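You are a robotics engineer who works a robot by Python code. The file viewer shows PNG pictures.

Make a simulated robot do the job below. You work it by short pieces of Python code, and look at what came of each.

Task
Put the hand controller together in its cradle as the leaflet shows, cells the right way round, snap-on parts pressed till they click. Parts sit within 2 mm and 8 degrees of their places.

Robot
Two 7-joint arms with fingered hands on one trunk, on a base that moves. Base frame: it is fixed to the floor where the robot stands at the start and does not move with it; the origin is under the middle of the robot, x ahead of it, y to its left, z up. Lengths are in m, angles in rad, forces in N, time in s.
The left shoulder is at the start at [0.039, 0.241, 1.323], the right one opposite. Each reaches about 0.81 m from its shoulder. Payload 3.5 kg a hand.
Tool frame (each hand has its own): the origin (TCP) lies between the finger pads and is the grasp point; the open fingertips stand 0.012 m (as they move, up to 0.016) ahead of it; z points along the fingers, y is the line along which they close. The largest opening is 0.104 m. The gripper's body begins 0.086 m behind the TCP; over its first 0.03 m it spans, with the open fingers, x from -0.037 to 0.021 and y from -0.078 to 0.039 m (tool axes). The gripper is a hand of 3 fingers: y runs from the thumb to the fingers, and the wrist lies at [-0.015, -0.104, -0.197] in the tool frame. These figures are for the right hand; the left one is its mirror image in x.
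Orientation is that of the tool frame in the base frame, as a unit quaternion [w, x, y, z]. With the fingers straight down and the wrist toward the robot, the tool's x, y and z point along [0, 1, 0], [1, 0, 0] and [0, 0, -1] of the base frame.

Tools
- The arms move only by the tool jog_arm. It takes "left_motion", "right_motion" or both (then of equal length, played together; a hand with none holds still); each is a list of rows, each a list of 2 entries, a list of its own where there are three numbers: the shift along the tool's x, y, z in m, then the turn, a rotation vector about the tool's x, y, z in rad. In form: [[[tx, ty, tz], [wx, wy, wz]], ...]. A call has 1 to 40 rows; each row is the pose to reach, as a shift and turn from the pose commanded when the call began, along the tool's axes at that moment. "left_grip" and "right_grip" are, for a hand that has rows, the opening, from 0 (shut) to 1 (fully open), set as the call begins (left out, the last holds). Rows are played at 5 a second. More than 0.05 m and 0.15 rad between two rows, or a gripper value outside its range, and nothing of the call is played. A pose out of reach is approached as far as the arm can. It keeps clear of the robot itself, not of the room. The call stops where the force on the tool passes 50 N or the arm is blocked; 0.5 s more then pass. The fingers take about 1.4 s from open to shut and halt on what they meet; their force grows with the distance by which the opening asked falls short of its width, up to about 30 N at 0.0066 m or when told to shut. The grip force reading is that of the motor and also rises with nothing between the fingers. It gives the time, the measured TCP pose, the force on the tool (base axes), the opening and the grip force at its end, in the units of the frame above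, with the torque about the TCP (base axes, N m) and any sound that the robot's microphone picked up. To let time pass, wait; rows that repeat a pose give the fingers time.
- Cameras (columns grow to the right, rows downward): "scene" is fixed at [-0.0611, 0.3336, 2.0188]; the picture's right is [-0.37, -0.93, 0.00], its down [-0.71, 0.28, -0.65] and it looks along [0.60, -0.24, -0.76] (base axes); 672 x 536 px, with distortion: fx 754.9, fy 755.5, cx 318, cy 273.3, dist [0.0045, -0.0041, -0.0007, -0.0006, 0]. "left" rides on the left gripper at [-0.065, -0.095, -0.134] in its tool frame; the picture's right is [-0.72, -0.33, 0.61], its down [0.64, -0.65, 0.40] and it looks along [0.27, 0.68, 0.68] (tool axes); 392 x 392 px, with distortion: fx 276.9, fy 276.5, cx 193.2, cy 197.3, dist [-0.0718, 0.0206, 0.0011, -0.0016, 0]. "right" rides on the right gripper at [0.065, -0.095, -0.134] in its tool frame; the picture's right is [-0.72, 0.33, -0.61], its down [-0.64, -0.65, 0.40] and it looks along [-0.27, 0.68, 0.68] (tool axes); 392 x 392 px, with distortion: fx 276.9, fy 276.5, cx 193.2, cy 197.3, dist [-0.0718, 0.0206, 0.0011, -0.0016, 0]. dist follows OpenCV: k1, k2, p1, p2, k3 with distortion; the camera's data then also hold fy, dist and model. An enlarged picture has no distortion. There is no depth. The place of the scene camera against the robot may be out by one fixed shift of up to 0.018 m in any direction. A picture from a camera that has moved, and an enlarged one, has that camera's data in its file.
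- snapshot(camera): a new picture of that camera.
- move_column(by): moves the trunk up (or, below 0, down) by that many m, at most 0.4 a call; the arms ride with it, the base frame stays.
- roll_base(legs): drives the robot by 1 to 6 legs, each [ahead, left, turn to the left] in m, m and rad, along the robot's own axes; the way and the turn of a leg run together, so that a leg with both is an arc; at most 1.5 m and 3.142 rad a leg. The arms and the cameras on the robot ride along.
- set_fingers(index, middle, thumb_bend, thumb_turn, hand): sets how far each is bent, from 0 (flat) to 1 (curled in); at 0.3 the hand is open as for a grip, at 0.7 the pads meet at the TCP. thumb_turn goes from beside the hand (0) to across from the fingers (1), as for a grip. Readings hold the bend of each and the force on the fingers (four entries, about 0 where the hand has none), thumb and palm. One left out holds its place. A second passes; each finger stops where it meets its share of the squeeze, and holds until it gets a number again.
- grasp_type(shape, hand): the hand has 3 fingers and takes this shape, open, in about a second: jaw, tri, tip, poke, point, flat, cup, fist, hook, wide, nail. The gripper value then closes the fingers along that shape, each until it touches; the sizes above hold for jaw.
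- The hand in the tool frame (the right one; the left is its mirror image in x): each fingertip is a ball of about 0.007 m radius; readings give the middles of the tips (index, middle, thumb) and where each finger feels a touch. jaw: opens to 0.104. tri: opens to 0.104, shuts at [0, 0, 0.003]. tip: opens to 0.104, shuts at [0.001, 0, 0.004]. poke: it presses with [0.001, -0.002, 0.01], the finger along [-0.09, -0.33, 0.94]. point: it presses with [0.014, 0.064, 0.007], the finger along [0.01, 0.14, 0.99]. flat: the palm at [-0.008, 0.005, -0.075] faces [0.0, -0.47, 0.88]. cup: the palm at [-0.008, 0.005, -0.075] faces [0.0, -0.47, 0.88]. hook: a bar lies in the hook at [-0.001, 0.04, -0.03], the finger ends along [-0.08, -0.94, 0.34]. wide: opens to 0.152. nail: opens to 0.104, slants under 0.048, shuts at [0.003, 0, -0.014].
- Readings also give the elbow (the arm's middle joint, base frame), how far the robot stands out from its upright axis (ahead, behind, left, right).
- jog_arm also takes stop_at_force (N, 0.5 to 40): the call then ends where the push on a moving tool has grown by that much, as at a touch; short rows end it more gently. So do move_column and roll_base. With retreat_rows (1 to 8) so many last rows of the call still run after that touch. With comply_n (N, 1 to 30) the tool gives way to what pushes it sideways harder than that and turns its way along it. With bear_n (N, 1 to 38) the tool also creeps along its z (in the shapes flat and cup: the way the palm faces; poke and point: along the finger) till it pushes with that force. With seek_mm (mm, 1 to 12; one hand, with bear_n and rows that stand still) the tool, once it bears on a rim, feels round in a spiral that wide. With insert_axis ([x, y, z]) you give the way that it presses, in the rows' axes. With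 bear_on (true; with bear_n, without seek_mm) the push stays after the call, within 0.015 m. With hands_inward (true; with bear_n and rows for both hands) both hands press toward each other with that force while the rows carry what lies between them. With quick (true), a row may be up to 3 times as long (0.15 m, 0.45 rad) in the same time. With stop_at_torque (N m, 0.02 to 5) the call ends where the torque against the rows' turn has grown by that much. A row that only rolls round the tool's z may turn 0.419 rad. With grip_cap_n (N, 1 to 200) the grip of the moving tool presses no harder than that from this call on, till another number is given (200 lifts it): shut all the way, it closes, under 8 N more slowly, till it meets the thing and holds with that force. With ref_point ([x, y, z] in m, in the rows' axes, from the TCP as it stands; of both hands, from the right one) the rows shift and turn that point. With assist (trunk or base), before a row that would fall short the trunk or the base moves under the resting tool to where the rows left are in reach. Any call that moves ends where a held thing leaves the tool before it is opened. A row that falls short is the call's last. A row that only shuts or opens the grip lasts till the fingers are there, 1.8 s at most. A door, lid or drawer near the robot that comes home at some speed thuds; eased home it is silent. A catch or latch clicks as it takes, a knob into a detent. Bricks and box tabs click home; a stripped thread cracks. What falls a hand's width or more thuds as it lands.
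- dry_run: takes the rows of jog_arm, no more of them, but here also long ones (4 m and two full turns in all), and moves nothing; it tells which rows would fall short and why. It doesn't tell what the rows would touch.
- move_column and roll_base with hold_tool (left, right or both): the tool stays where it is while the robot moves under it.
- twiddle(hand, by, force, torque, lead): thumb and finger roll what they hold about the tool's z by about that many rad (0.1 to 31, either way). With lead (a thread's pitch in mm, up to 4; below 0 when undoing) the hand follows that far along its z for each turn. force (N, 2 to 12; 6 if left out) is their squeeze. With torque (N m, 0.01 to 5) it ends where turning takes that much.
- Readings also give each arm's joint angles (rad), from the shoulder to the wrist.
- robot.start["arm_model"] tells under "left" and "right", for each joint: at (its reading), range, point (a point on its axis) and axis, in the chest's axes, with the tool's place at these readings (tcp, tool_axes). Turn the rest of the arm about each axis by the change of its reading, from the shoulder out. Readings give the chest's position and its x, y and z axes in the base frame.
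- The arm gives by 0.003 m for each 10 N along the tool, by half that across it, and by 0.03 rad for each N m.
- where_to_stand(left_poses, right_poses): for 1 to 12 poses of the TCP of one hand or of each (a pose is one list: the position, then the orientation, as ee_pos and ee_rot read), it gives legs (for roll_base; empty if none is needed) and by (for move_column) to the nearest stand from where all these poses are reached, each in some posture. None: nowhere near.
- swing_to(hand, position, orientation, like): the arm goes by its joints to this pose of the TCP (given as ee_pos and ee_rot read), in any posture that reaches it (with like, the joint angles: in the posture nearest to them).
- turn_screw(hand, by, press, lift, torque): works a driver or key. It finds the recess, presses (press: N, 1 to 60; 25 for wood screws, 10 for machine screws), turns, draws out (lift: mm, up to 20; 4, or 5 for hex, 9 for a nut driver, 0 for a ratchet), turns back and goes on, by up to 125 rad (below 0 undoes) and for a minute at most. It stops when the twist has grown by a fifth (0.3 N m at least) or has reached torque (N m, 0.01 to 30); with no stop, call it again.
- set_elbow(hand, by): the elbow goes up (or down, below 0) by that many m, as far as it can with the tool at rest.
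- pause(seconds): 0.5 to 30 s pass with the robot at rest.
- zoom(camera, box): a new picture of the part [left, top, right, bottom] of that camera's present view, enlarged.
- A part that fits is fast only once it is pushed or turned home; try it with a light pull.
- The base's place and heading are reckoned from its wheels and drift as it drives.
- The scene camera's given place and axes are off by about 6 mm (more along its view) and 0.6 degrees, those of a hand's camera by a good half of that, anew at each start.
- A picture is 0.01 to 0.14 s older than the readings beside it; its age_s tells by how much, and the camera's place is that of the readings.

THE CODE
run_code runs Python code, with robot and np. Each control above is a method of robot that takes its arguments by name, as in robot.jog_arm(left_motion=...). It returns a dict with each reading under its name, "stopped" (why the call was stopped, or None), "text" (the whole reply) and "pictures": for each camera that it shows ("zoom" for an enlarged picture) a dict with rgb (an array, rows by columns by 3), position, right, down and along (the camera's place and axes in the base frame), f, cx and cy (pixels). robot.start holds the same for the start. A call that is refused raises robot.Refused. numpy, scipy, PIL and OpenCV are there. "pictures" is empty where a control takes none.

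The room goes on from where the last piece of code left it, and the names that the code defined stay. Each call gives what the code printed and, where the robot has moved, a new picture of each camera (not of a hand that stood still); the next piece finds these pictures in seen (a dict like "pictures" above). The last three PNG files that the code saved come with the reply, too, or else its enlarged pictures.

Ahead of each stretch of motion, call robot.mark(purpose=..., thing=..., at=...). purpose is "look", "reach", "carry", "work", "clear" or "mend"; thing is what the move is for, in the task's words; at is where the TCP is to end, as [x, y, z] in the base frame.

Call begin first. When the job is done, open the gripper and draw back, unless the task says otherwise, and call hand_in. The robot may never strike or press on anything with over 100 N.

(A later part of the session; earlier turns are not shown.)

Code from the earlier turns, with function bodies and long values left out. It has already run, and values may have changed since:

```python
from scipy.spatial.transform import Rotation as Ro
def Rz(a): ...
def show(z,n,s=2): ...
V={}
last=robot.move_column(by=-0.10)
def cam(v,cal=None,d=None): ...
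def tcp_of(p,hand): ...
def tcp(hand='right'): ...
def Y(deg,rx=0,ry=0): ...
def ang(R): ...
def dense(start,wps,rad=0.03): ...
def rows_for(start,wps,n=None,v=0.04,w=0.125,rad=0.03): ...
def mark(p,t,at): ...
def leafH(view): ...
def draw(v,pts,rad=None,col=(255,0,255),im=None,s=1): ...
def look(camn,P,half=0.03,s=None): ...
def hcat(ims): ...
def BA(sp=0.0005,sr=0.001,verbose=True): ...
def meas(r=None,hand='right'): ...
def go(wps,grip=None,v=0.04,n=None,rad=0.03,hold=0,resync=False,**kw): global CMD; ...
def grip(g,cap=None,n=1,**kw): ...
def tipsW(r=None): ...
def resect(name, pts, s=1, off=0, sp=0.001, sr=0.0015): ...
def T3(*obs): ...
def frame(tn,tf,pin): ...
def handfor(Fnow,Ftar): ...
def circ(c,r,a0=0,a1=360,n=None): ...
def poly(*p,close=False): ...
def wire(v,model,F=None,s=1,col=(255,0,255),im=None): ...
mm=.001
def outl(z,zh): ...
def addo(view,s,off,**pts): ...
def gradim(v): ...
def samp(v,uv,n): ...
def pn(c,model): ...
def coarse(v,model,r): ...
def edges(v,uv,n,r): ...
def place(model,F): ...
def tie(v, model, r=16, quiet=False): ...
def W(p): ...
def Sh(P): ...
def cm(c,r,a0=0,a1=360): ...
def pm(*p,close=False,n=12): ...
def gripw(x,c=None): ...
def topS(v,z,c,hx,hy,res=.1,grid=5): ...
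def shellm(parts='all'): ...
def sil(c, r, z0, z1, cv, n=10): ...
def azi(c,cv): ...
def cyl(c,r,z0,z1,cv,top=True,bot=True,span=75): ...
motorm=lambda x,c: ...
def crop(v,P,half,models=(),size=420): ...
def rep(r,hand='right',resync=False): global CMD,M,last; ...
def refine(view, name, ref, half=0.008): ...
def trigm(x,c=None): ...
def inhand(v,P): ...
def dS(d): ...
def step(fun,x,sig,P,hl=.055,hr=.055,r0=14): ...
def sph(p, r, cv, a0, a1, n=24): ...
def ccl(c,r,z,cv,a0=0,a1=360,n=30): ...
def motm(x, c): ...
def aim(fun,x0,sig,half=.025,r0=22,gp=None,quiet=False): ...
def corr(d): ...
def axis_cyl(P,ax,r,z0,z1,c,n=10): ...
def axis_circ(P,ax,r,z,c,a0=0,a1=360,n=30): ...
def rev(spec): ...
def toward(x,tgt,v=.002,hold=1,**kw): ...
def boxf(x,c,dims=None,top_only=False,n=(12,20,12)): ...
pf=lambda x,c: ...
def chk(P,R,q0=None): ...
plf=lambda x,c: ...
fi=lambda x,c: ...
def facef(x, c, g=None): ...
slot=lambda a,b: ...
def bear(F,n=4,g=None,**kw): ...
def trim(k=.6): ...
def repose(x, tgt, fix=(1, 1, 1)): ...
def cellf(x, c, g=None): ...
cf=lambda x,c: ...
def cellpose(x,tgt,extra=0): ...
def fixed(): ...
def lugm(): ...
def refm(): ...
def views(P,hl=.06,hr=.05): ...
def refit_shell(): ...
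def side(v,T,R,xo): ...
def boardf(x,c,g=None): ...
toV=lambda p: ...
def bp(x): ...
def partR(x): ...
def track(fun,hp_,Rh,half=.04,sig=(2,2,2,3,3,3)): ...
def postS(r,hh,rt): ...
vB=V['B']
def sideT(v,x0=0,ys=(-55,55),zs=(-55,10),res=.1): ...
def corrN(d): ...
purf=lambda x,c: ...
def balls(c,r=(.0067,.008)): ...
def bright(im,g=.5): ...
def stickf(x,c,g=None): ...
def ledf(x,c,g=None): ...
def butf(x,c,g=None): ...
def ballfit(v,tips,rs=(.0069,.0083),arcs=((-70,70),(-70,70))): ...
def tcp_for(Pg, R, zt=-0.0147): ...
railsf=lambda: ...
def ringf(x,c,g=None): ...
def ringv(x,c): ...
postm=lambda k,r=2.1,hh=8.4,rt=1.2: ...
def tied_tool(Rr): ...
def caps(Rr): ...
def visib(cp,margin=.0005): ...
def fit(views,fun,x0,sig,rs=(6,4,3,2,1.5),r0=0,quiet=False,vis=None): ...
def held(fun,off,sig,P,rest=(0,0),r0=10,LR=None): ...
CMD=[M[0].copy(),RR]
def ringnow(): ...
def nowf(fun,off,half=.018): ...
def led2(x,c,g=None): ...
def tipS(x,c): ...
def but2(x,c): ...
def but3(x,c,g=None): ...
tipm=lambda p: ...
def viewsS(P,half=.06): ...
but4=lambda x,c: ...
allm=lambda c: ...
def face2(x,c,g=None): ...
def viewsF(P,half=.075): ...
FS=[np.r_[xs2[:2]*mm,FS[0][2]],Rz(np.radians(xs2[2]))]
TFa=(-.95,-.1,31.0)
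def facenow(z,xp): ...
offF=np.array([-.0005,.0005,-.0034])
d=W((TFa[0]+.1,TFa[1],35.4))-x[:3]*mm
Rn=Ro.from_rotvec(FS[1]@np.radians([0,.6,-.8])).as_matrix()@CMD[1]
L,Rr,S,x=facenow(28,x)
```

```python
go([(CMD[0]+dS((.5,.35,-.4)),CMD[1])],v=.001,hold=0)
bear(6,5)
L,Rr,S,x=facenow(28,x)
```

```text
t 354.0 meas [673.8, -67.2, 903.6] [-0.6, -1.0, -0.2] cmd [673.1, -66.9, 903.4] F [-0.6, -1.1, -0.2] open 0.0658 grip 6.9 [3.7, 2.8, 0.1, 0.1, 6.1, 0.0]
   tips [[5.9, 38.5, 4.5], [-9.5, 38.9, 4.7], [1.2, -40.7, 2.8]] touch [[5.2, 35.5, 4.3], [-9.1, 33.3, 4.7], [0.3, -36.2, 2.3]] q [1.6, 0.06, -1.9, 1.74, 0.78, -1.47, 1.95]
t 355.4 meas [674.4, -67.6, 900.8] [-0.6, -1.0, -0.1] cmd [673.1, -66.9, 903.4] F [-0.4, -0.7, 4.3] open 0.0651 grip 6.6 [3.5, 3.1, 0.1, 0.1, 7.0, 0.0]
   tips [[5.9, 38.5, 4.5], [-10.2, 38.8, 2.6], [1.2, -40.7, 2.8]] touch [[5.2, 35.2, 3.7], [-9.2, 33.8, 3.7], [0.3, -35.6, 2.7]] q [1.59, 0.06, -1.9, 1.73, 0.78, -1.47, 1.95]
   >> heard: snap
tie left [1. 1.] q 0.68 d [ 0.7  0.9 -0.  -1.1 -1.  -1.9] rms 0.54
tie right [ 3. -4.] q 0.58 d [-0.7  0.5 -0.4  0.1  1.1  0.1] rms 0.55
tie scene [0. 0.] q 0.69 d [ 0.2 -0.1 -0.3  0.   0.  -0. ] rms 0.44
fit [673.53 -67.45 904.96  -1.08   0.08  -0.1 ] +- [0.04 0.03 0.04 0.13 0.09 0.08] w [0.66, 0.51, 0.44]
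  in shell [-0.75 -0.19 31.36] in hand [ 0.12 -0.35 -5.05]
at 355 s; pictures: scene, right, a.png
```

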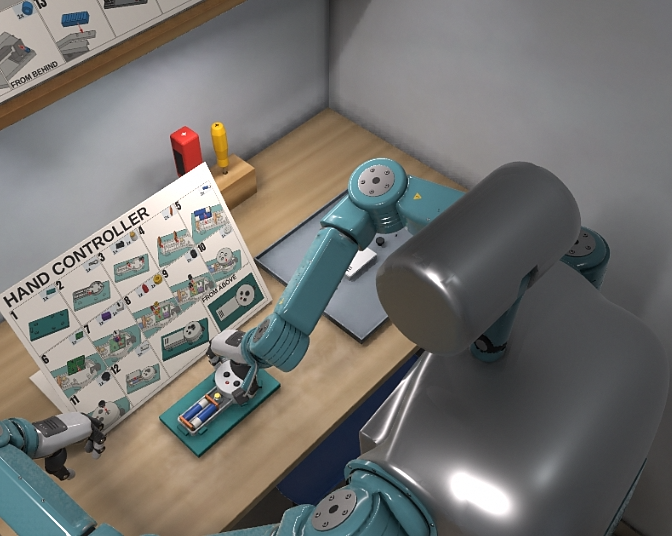

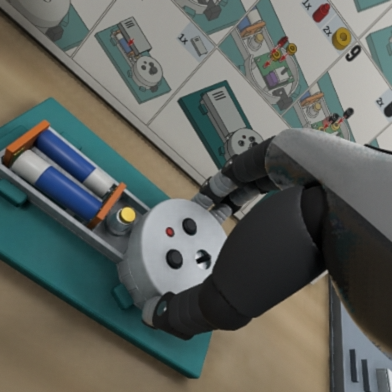

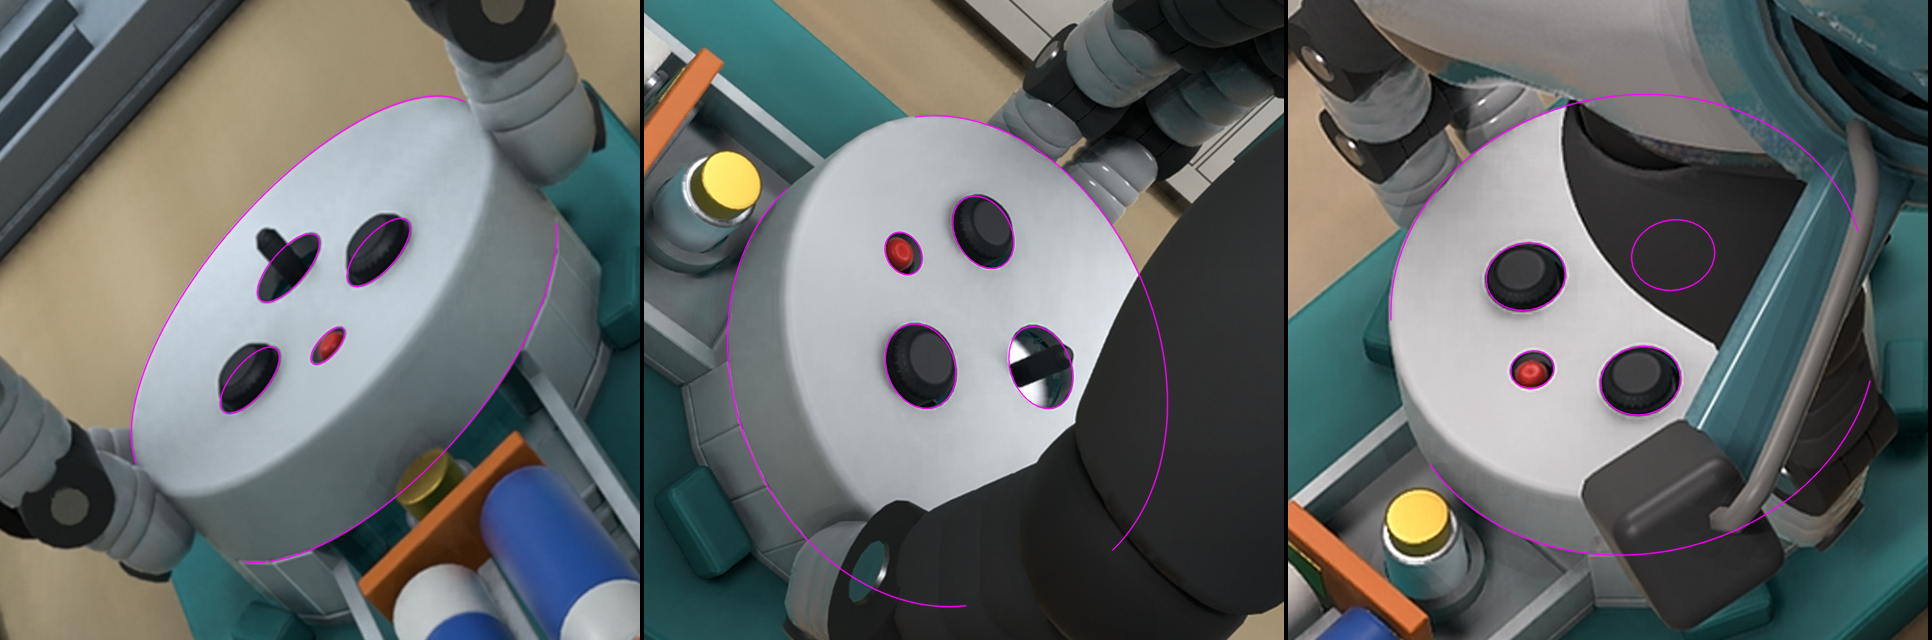

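```python
z0=M[0][2];CMD[0]=M[0].copy()
Lp=L
go([(CMD[0]+[0,0,.0026],CMD[1])],v=.0013,hold=1)
L2=look('left',W((-20,0,25)),.075);L2['d']=Lp['d']
show(hcat([crop(v,W((-15,-5,16)),.04,[lambda c:face2(x,c),refm()],800) for v in (Lp,L2)]),'a',1)
```

```text
t 356.7 meas [673.8, -67.3, 901.1] [-0.6, -1.0, -0.1] cmd [674.4, -67.6, 903.4] F [1.3, -0.1, 0.1] open 0.0652 grip 7.2 [4.0, 2.9, 0.1, 0.0, 6.5, 0.0]
   tips [[5.9, 38.5, 4.5], [-11.2, 38.5, 4.3], [0.3, -40.9, 3.5]] touch [[5.0, 34.6, 4.2], [-9.9, 34.2, 4.5], [0.3, -36.0, 3.1]] q [1.59, 0.06, -1.9, 1.73, 0.78, -1.47, 1.95]
at 357 s; pictures: scene, a.png
```

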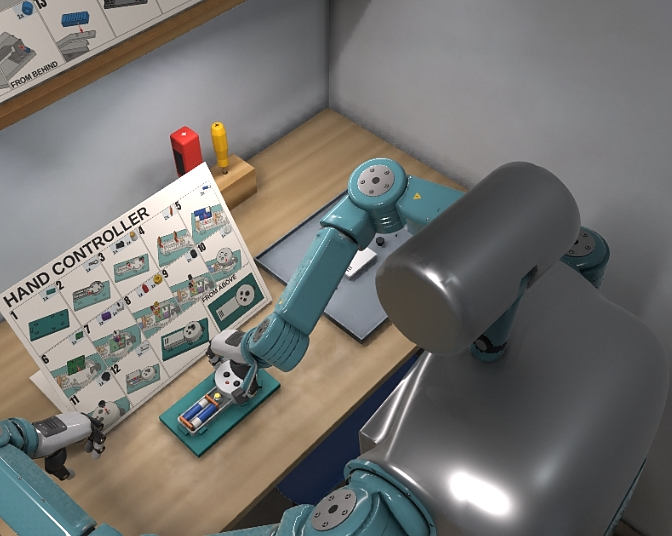

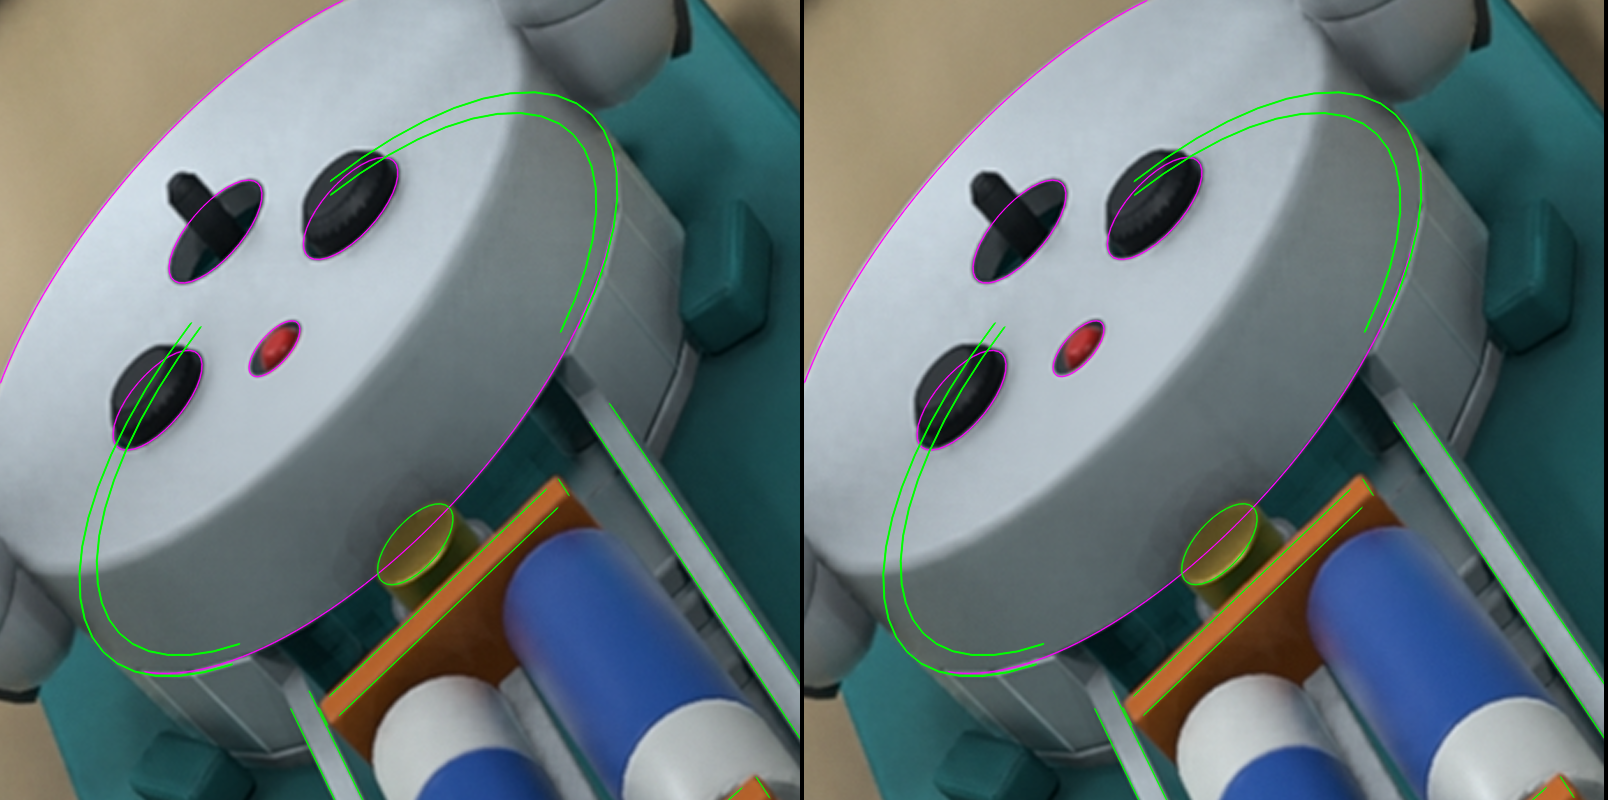

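```python
go([(CMD[0]+[0,0,.0017],CMD[1])],v=.001,hold=2)
L2=look('left',W((-20,0,25)),.075);L2['d']=Lp['d']
show(hcat([crop(v,W((-15,-5,16)),.04,[lambda c:face2(x,c),refm()],800) for v in (Lp,L2)]),'a',1)
```

```text
t 358.0 meas [674.1, -67.0, 901.9] [-0.6, -1.0, -0.1] cmd [674.4, -67.6, 905.1] F [0.0, 0.1, -1.0] open 0.0652 grip 6.8 [4.1, 2.9, 0.0, 0.1, 6.3, 0.0]
   tips [[5.9, 38.5, 4.5], [-11.2, 38.5, 4.3], [0.3, -40.9, 3.5]] touch [[6.0, 35.2, 4.1], [-9.5, 34.2, 4.3], [-0.4, -36.4, 2.4]] q [1.59, 0.06, -1.9, 1.73, 0.78, -1.47, 1.95]
at 358 s; pictures: scene, a.png
```

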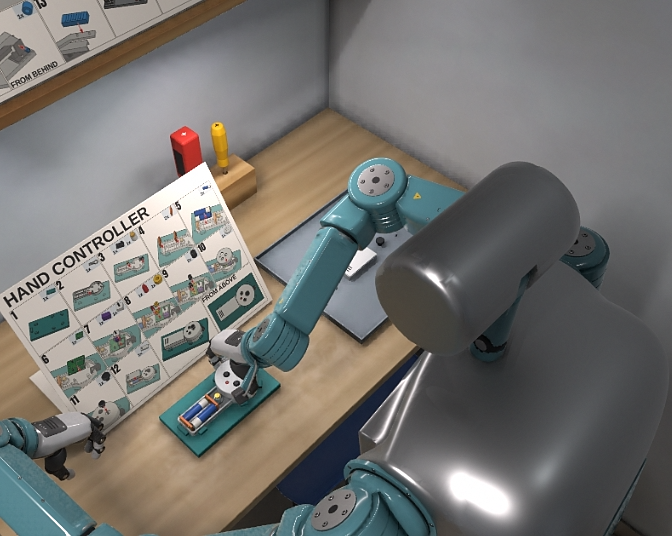

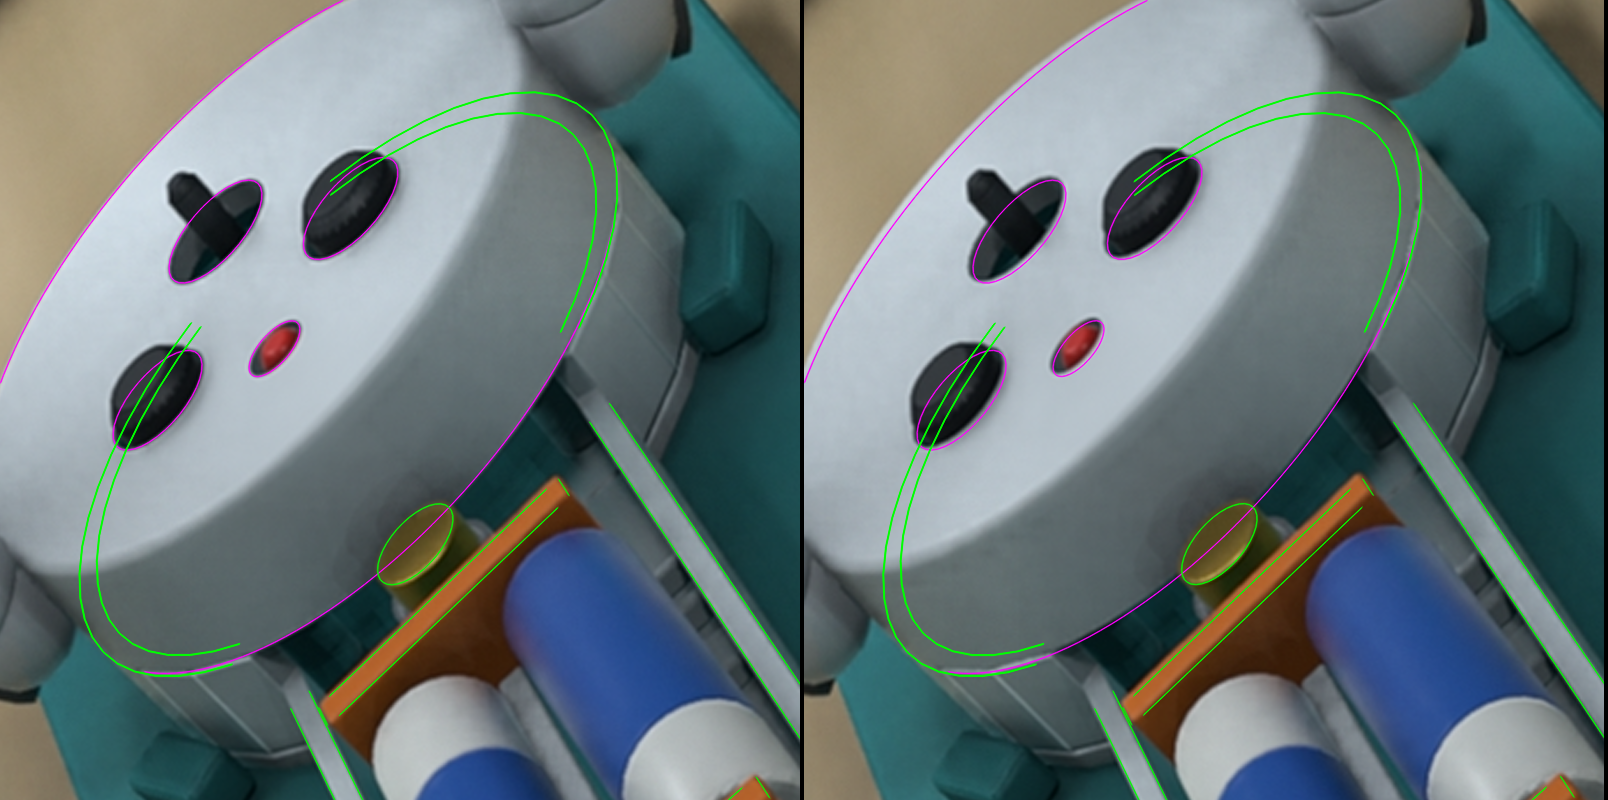

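```python
mark('clear','face plate',M[0]+[0,-.02,.04])
go([(CMD[0]+[0,0,-.0024],CMD[1])],v=.0013,hold=0)
go([(CMD[0],CMD[1])],grip=.75,n=1,hold=1)
go([(CMD[0]+[0,0,.026],CMD[1]),(CMD[0]+[0,-.03,.042],Y(0))],v=.014,rad=.008)
EXTRA=[]
def refm():
    o=[]
    for w in [21,18.5,-18.5,-21]: o+=pm((-113,w+.2,10.4),(-36,w,10.4),n=40)
    o+=pm((-118.8,-16,10.4),(-118.8,16,10.4),n=30)+pm((-116.15,-15,10.4),(-116.15,15,10.4),n=20)
    o=place(o,FS)+fixed()+place([cm((-44.25,.15,19.45),4.55)],FS)
    return o+EXTRA
xs2=refit_shell();print('old',FS[0]*1000,np.degrees(np.arctan2(FS[1][1,0],FS[1][0,0])))
S=look('scene',W((-40,0,15)),.095,6);S['d']=np.zeros(6)
x=fit([S],face2,x,[1,1,.01,1,.01,.01],r0=4);print(Sh(x[:3]*mm))
show(crop(S,W((-40,0,15)),.09,[lambda c:face2(x,c),refm()],900),'a',1)
def capf(x,c,g=None):
    rn,hn,r,h1,h2,rt,ht=g if g is not None else KG
    return rev([('c',rn,0.1,75),('s',rn,.5,hn),('c',r,h1,80),('s',r,h1+.3,h2-.3),('c',r,h2,180),('c',rt,ht,180)])(x,c)
show(hcat([bright(crop(vv,np.array([.712,-.497,.873]),.014,[],600),.5) for vv in (V['B'],V['R17'])]),'b',1)
```

```text
t 359.0 meas [673.7, -67.5, 901.6] [-0.6, -1.1, -0.1] cmd [674.4, -67.6, 902.7] F [0.6, 1.7, 1.9] open 0.0652 grip 7.5 [4.3, 3.2, 0.0, 0.0, 6.1, 0.0]
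   tips [[5.9, 38.5, 4.5], [-11.2, 38.5, 4.3], [0.3, -40.9, 3.5]] touch [[4.9, 36.0, 3.3], [-9.4, 33.6, 3.0], [-1.4, -35.5, 2.5]] q [1.59, 0.06, -1.9, 1.73, 0.78, -1.47, 1.95]
t 360.4 meas [673.1, -67.7, 900.1] [-0.6, -1.0, -0.1] cmd [674.4, -67.6, 902.7] F [0.7, 0.7, 0.9] open 0.0782 grip 0.0 [0.0, 0.0, 0.1, 0.0, 0.0, 0.0]
   tips [[5.4, 46.2, 4.3], [-11.8, 44.5, 4.1], [0.5, -47.1, 2.6]] touch [] q [1.59, 0.06, -1.9, 1.74, 0.78, -1.47, 1.95]
t 362.2 meas [674.3, -98.6, 941.9] [-0.0, -0.1, -0.3] cmd [674.4, -97.6, 944.7] F [-0.6, -0.4, -0.6] open 0.0782 grip 0.0 [0.0, 0.0, 0.0, 0.0, 0.0, 0.1]
   tips [[5.4, 46.2, 4.3], [-11.8, 44.5, 4.1], [0.5, -47.1, 2.6]] touch [] q [1.69, 0.18, -1.85, 1.88, 0.86, -1.5, 1.91]
fit [674.18 -68.31 -89.7 ] +- [0.1  0.04 0.07] w [0.76]
old [673.7197 -68.2013 873.6   ] -89.97488884176276
fit [673.95 -67.54 904.96  -0.85   0.08  -0.1 ] +- [0.06 0.05 0.01 0.27 0.01 0.01] w [0.57]
[-0.6572  0.2284 31.3615]
at 362 s; pictures: scene, right, a.png, b.png
```

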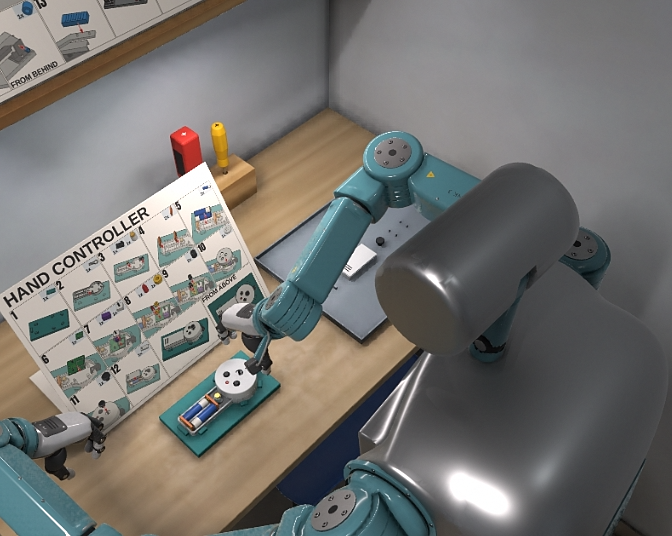

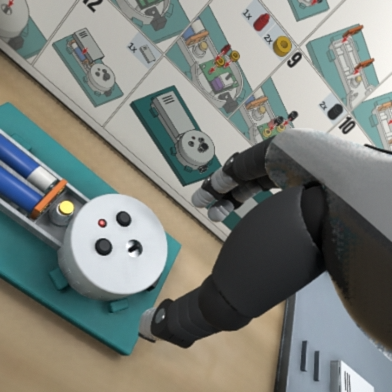

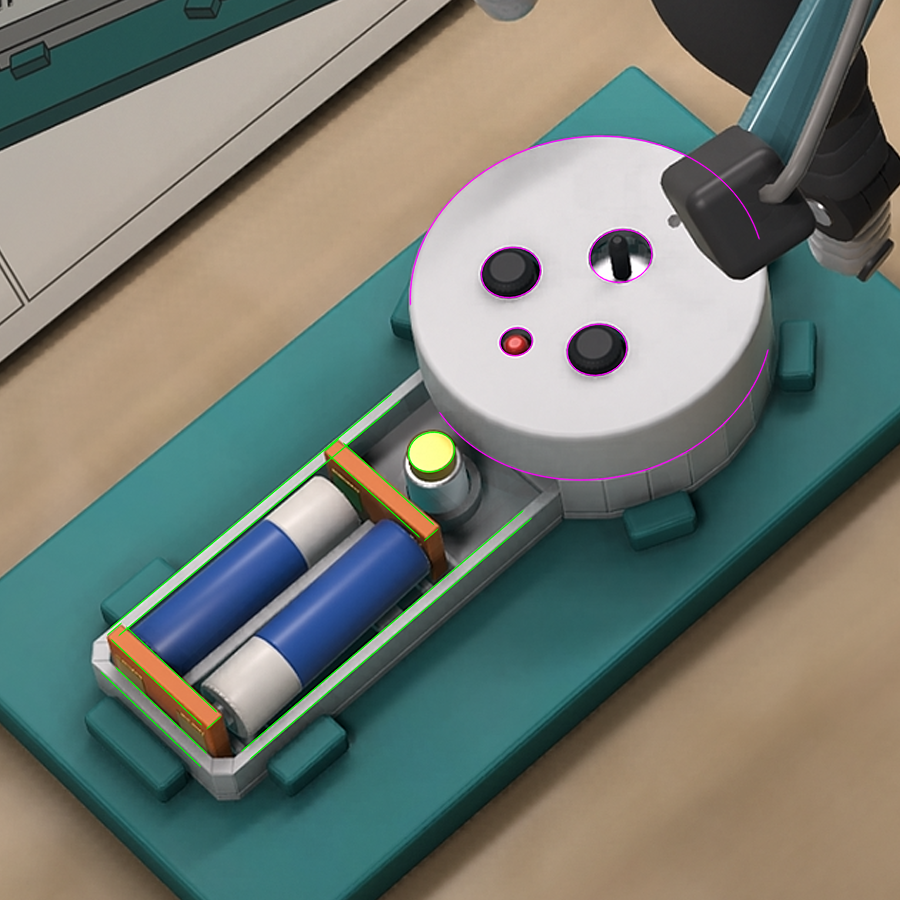

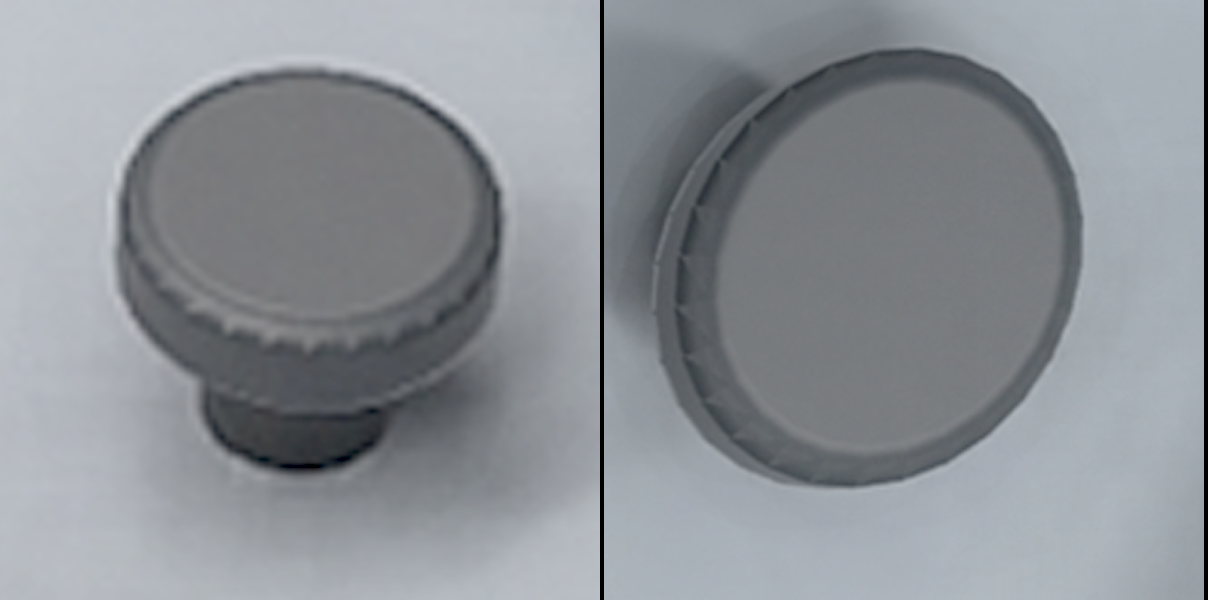

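```python
FS=[np.r_[xs2[:2]*mm,FS[0][2]],Rz(np.radians(xs2[2]))]
XFA=x
EXTRA=[np.array(l) for l in face2(XFA,cam(S))][:4]*2
xk=fit([vB],lambda x,c:capf(x[:5],c,x[5:]),[712,-497,865.2,0,0,4.4,3,9,10,13.5,7.8,14.5],[2,2,.01,.01,.01,.5,.01,.5,1.5,1.5,.5,1.5],r0=6)
KG=xk[5:]
L,Rr=views(W((0,0,30)),.06,.06);S=look('scene',W((-30,0,20)),.08,6);S['d']=np.zeros(6);tie(S,refm(),5)
def stemS(x,c):
    P=W((x[0],x[1],0));ax=np.array([0,0,1.])
    return axis_cyl(P,ax,1.92,32,x[2]-1.8,c,n=14)+[axis_circ(P,ax,1.0,x[2],c,-180,180,20),axis_circ(P,ax,1.92,x[2]-1.7,c,-120,120,16)]
PST=fit([L,Rr,S],stemS,[8,-.5,38],[1,1,1],r0=5)
XFA=fit([L,Rr,S],face2,XFA,[1,1,1,1,1,1],r0=3);print(Sh(XFA[:3]*mm))
show(hcat([bright(crop(vB,xk[:3]*mm+[0,0,.008],.013,[lambda c:capf(xk[:5],c)],500),.5)]+[bright(crop(v,W((8,0,34)),.012,[lambda c:stemS(PST,c)],500),.7) for v in (L,Rr)]),'a',1.1)
```

```text
fit [ 712.06 -497.44  865.2    -0.     -0.      4.47    3.      8.87    9.59
   13.94    8.66   14.07] +- [0.23 0.31 0.01 0.01 0.01 0.19 0.01 0.09 0.51 0.44 0.12 0.44] w [0.69]
tie right [ 4. -3.] q 0.61 d [-0.1  0.2  0.4  0.6 -1.  -1.6] rms 0.48
tie scene [0. 0.] q 0.86 d [ 0.2 -0.1 -0.3  0.  -0.  -0.1] rms 0.40
fit [ 7.65 -0.74 38.39] +- [0.05 0.06 0.12] w [0.49, 0.67, 0.47]
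fit [673.96 -67.55 904.92  -0.8    0.14  -0.06] +- [0.03 0.02 0.03 0.11 0.09 0.08] w [0.66, 0.57, 0.57]
[-0.7668 -0.2176 31.3178]
at 362 s; pictures: a.png
```

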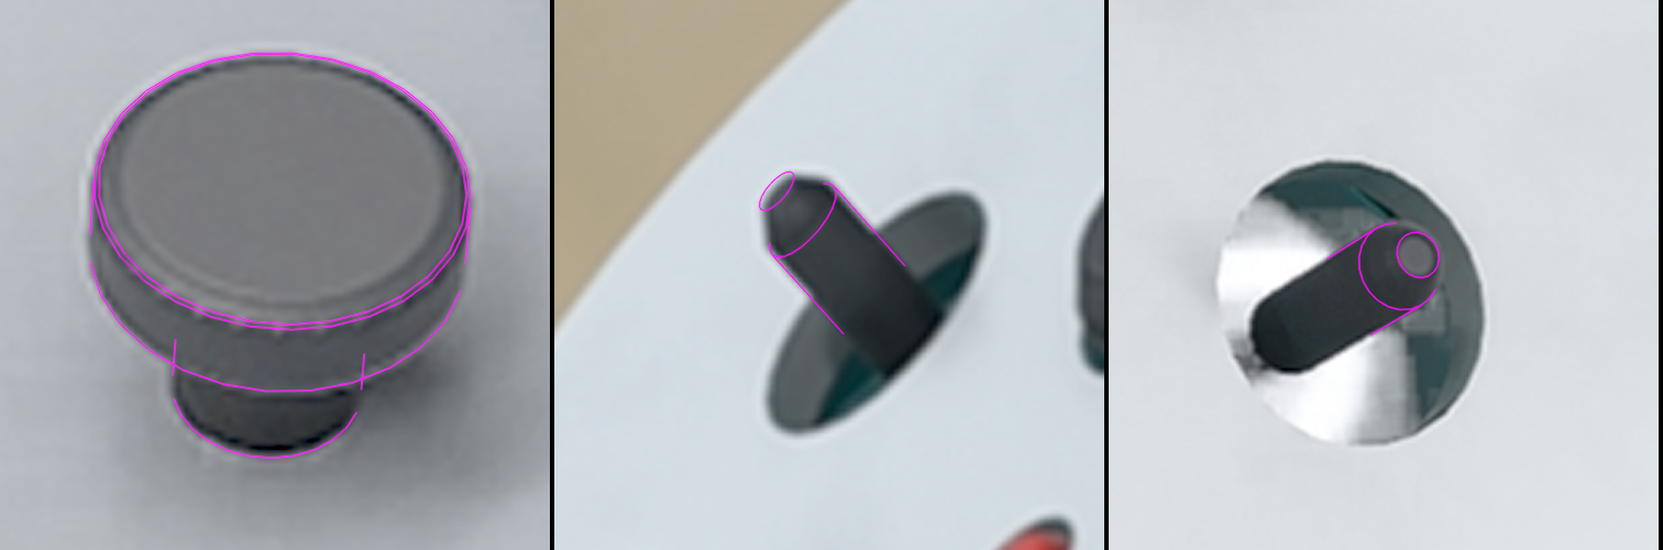

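```python
KG=(4.4,3,8.9,9.6,13.6,7.7,14.7)
PK=np.array([.7135,-.4992,.8650]);RK=Y(0,-3.2)
GK=np.array([-.0019,.0017,.0035])
Tg=PK+[0,0,.0113]-RK@GK
mark('reach','thumb cap',Tg)
Th=Tg+[0,0,.021]
trim(.6)
go([(np.array([.685,-.33,.945]),RK),(np.array([.71,-.47,.935]),RK),(Th+[0,0,.014],RK),(Th,RK)],grip=.235,v=.042,rad=.02,hold=1)
v,x,d=aim(capf,[*(PK*1000),0,0],[3,3,.01,.01,.01],half=.035);print(d*1000)
x=fit([v],capf,x,[3,3,.01,.01,.01],r0=6,vis=visib(caps(v)))
tg=x[:3]*mm+[0,0,.0113]-M[1]@GK-M[0];print('to go',tg*1000)
show(bright(crop(v,x[:3]*mm+[0,0,.012],.03,[lambda c:capf(x,c)],700),.7),'a',1)
```

```text
t 365.2 meas [710.2, -497.4, 900.6] [-0.1, -2.9, -0.2] cmd [711.6, -497.3, 900.7] F [0.5, 0.1, 0.3] open 0.0257 grip 0.0 [0.1, 0.1, 0.0, 0.0, 0.1, 0.0]
   tips [[5.8, 18.7, 4.2], [-11.0, 19.0, 3.1], [-0.9, -19.9, 3.2]] touch [] q [1.73, 1.41, -2.11, 2.05, 0.6, -0.74, 1.23]
fit [ 714.58 -499.01  865.      0.     -0.  ] +- [0.06 0.04 0.01 0.01 0.01] w [0.29]
[  4.3406  -1.5668 -35.5744]
fit [ 714.52 -498.99  865.      0.     -0.  ] +- [0.05 0.04 0.01 0.01 0.01] w [0.31]
to go [  2.4052   0.3689 -20.8726]
at 365 s; pictures: scene, right, a.png
```

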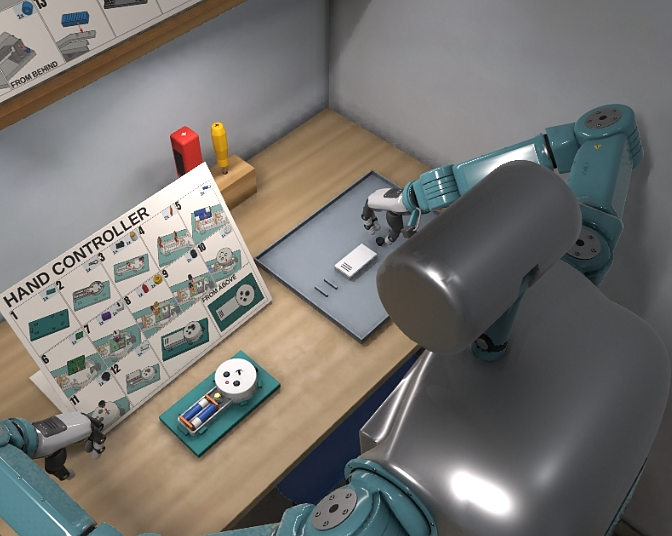

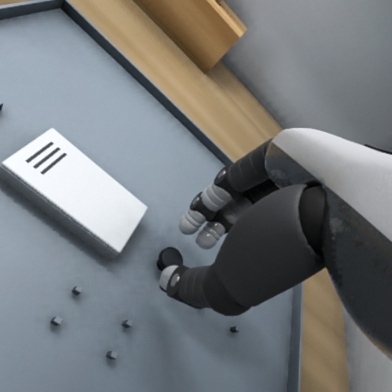

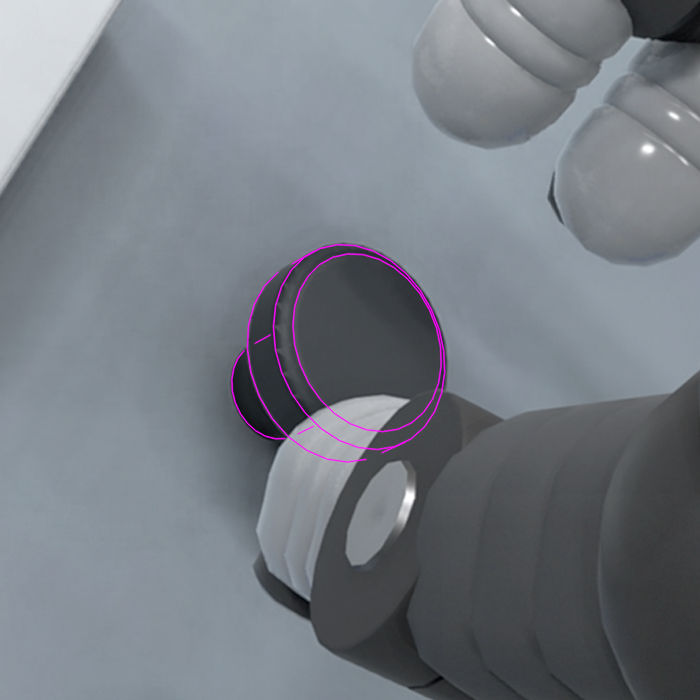

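```python
GK=np.array([-.0019,.0022,.0035])
tg=x[:3]*mm+[0,0,.0113]-M[1]@GK-M[0]
trim(.7)
go([(CMD[0]+[tg[0],tg[1],-.008],RK),(CMD[0]+tg,RK)],v=.007,rad=.003,hold=0)
v,x,d=aim(capf,x,[3,3,.01,.01,.01],half=.035,r0=14,quiet=True)
x=fit([v],capf,x,[3,3,.01,.01,.01],r0=6,vis=visib(caps(v)))
tg=x[:3]*mm+[0,0,.0113]-M[1]@GK-M[0];print('to go',tg*1000)
S=look('scene',x[:3]*mm+[0,0,.01],.035,6);S['d']=np.zeros(6)
show(hcat([bright(crop(vv,x[:3]*mm+[0,0,.012],.028,[lambda c:capf(x,c)],700),.7) for vv in (v,S)]),'a',1)
```

```text
t 366.9 meas [711.7, -496.6, 879.1] [-0.1, -3.0, -0.2] cmd [712.6, -497.0, 879.7] F [0.3, 0.3, 0.1] open 0.0257 grip 0.0 [0.1, 0.1, 0.0, 0.0, 0.0, 0.0]
   tips [[5.8, 18.7, 4.2], [-11.0, 19.0, 3.1], [-0.9, -19.9, 3.2]] touch [] q [1.67, 1.38, -2.11, 2.01, 0.52, -0.71, 1.31]
fit [ 714.3  -498.69  865.      0.     -0.  ] +- [0.05 0.04 0.01 0.01 0.01] w [0.31]
to go [ 0.2073 -0.1298  0.5566]
at 367 s; pictures: scene, right, a.png
```

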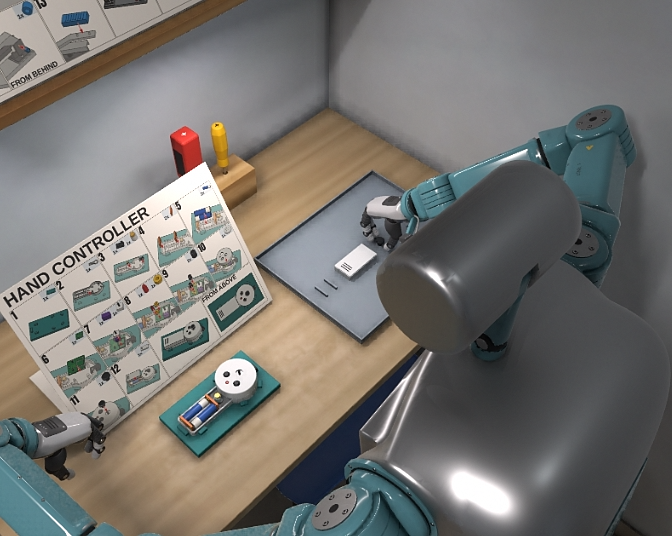

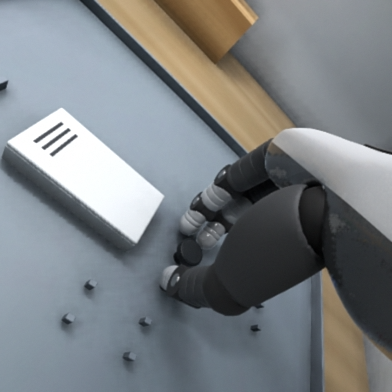

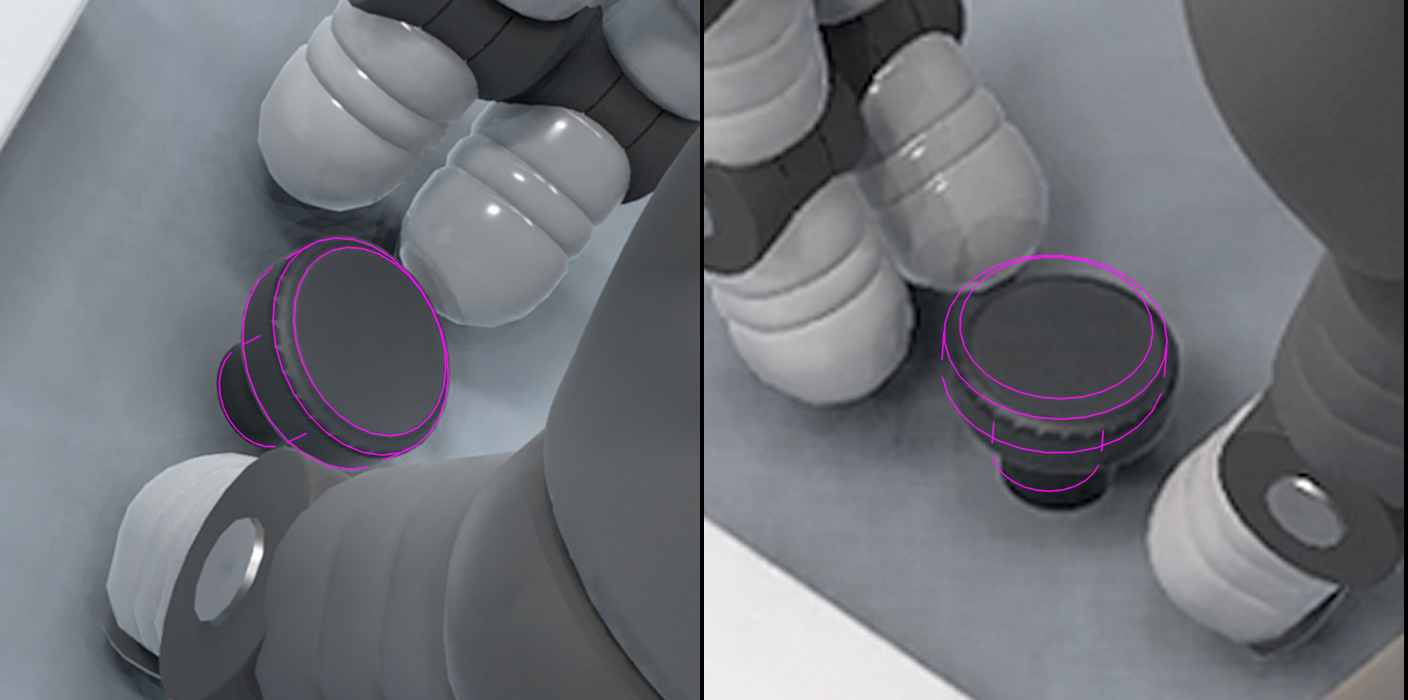

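```python
def balls3(c,r=(.0069,.0069,.0082)):
    o=[]
    for t,rr in zip(tipsW(),r):
        w=t-c['position'];w/=np.linalg.norm(w);a=np.cross(w,[0,0,1]);a/=np.linalg.norm(a);b=np.cross(w,a);th=np.linspace(0,2*np.pi,50)
        o.append(t+rr*(np.cos(th)[:,None]*a+np.sin(th)[:,None]*b))
    return o
show(hcat([bright(crop(vv,x[:3]*mm+[0,0,.012],.028,[lambda c:capf(x,c),balls3],800),.7) for vv in (v,S)]),'a',1)
```

```text
at 367 s; pictures: a.png
```

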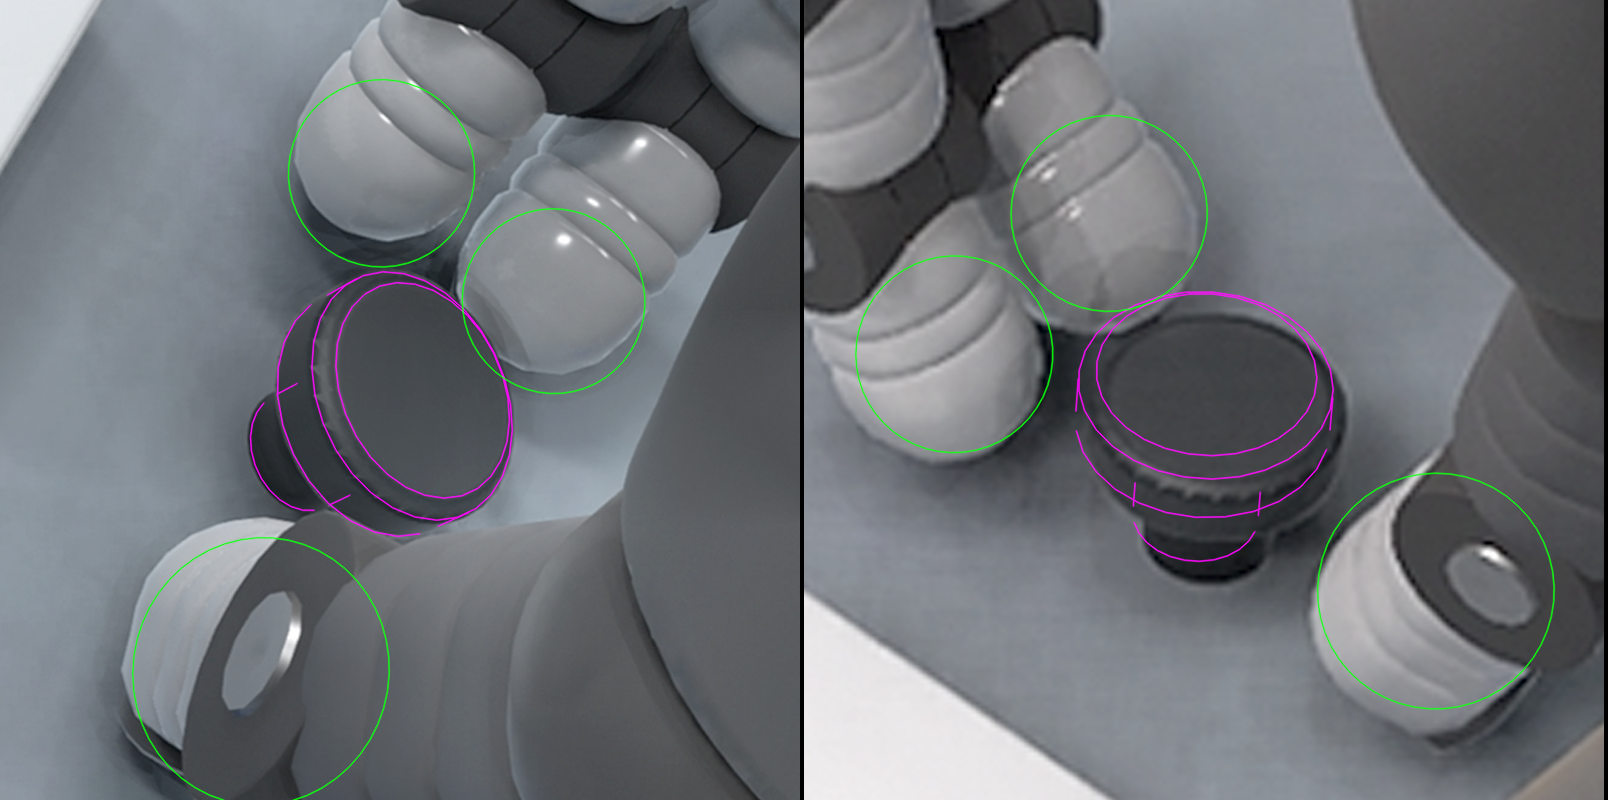

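```python
go([(CMD[0]+[.0003,-.0006,0],RK)],grip=0,n=2,hold=3,grip_cap_n=6)
mark('carry','thumb cap',W((PST[0],PST[1],31))+[0,0,.0148])
offK=np.array([-.002,.002,.0145])
def nowk():
    v=look('right',M[0]+[0,0,-.006],.035,6);T,R=tcp_of(v,'right');v['d']=np.r_[M[0]-T,0,0,0]
    x=fit([v],capf,np.r_[(M[0]+M[1]@offK)*1000,0,0],[2,2,.05,5,5],r0=10,vis=visib(caps(v)));print(M[1].T@(x[:3]*mm-M[0])*1000)
    return bright(crop(v,M[0]+M[1]@[-.002,.002,.005],.022,[lambda c:capf(x,c)],600),.7)
i1=nowk()
if last['right_opening']>.006:
    go([(CMD[0]+[0,0,.02],RK)],v=.006,rad=.002)
i2=nowk()
show(hcat([i1,i2]),'a',1.1)
```

```text
t 368.8 meas [712.2, -496.9, 879.1] [-0.1, -3.0, -0.2] cmd [712.9, -497.6, 879.7] F [0.1, -0.1, 0.5] open 0.0109 grip 5.0 [1.5, 1.8, 0.1, 0.1, 3.4, 0.0]
   tips [[5.6, 12.3, 4.3], [-11.7, 12.4, 3.3], [0.4, -15.0, 3.0]] touch [[3.5, 6.8, 3.8], [-8.2, 7.6, 5.1], [-1.0, -9.2, 3.0]] q [1.67, 1.38, -2.11, 2.01, 0.52, -0.7, 1.31]
fit [ 714.22 -498.62  864.76   -0.5    -0.52] +- [0.17 0.13 0.05 0.87 0.53] w [0.17]
[-1.6707  1.251  14.4592]
t 370.4 meas [712.4, -496.7, 899.2] [-0.1, -3.0, -0.1] cmd [712.9, -497.6, 899.7] F [1.2, -0.1, 1.3] open 0.0109 grip 3.2 [1.5, 1.8, 0.1, 0.0, 3.4, 0.0]
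   tips [[5.6, 12.3, 4.3], [-11.7, 12.4, 3.3], [0.4, -15.0, 3.0]] touch [[3.2, 6.6, 3.9], [-7.8, 6.7, 4.3], [-1.0, -9.2, 2.6]] q [1.71, 1.41, -2.09, 2.04, 0.61, -0.74, 1.23]
fit [ 714.07 -498.42  884.85    1.58   -0.59] +- [0.14 0.12 0.05 0.79 0.55] w [0.15]
[-1.6987  0.9686 14.4453]
at 370 s; pictures: scene, right, a.png
```

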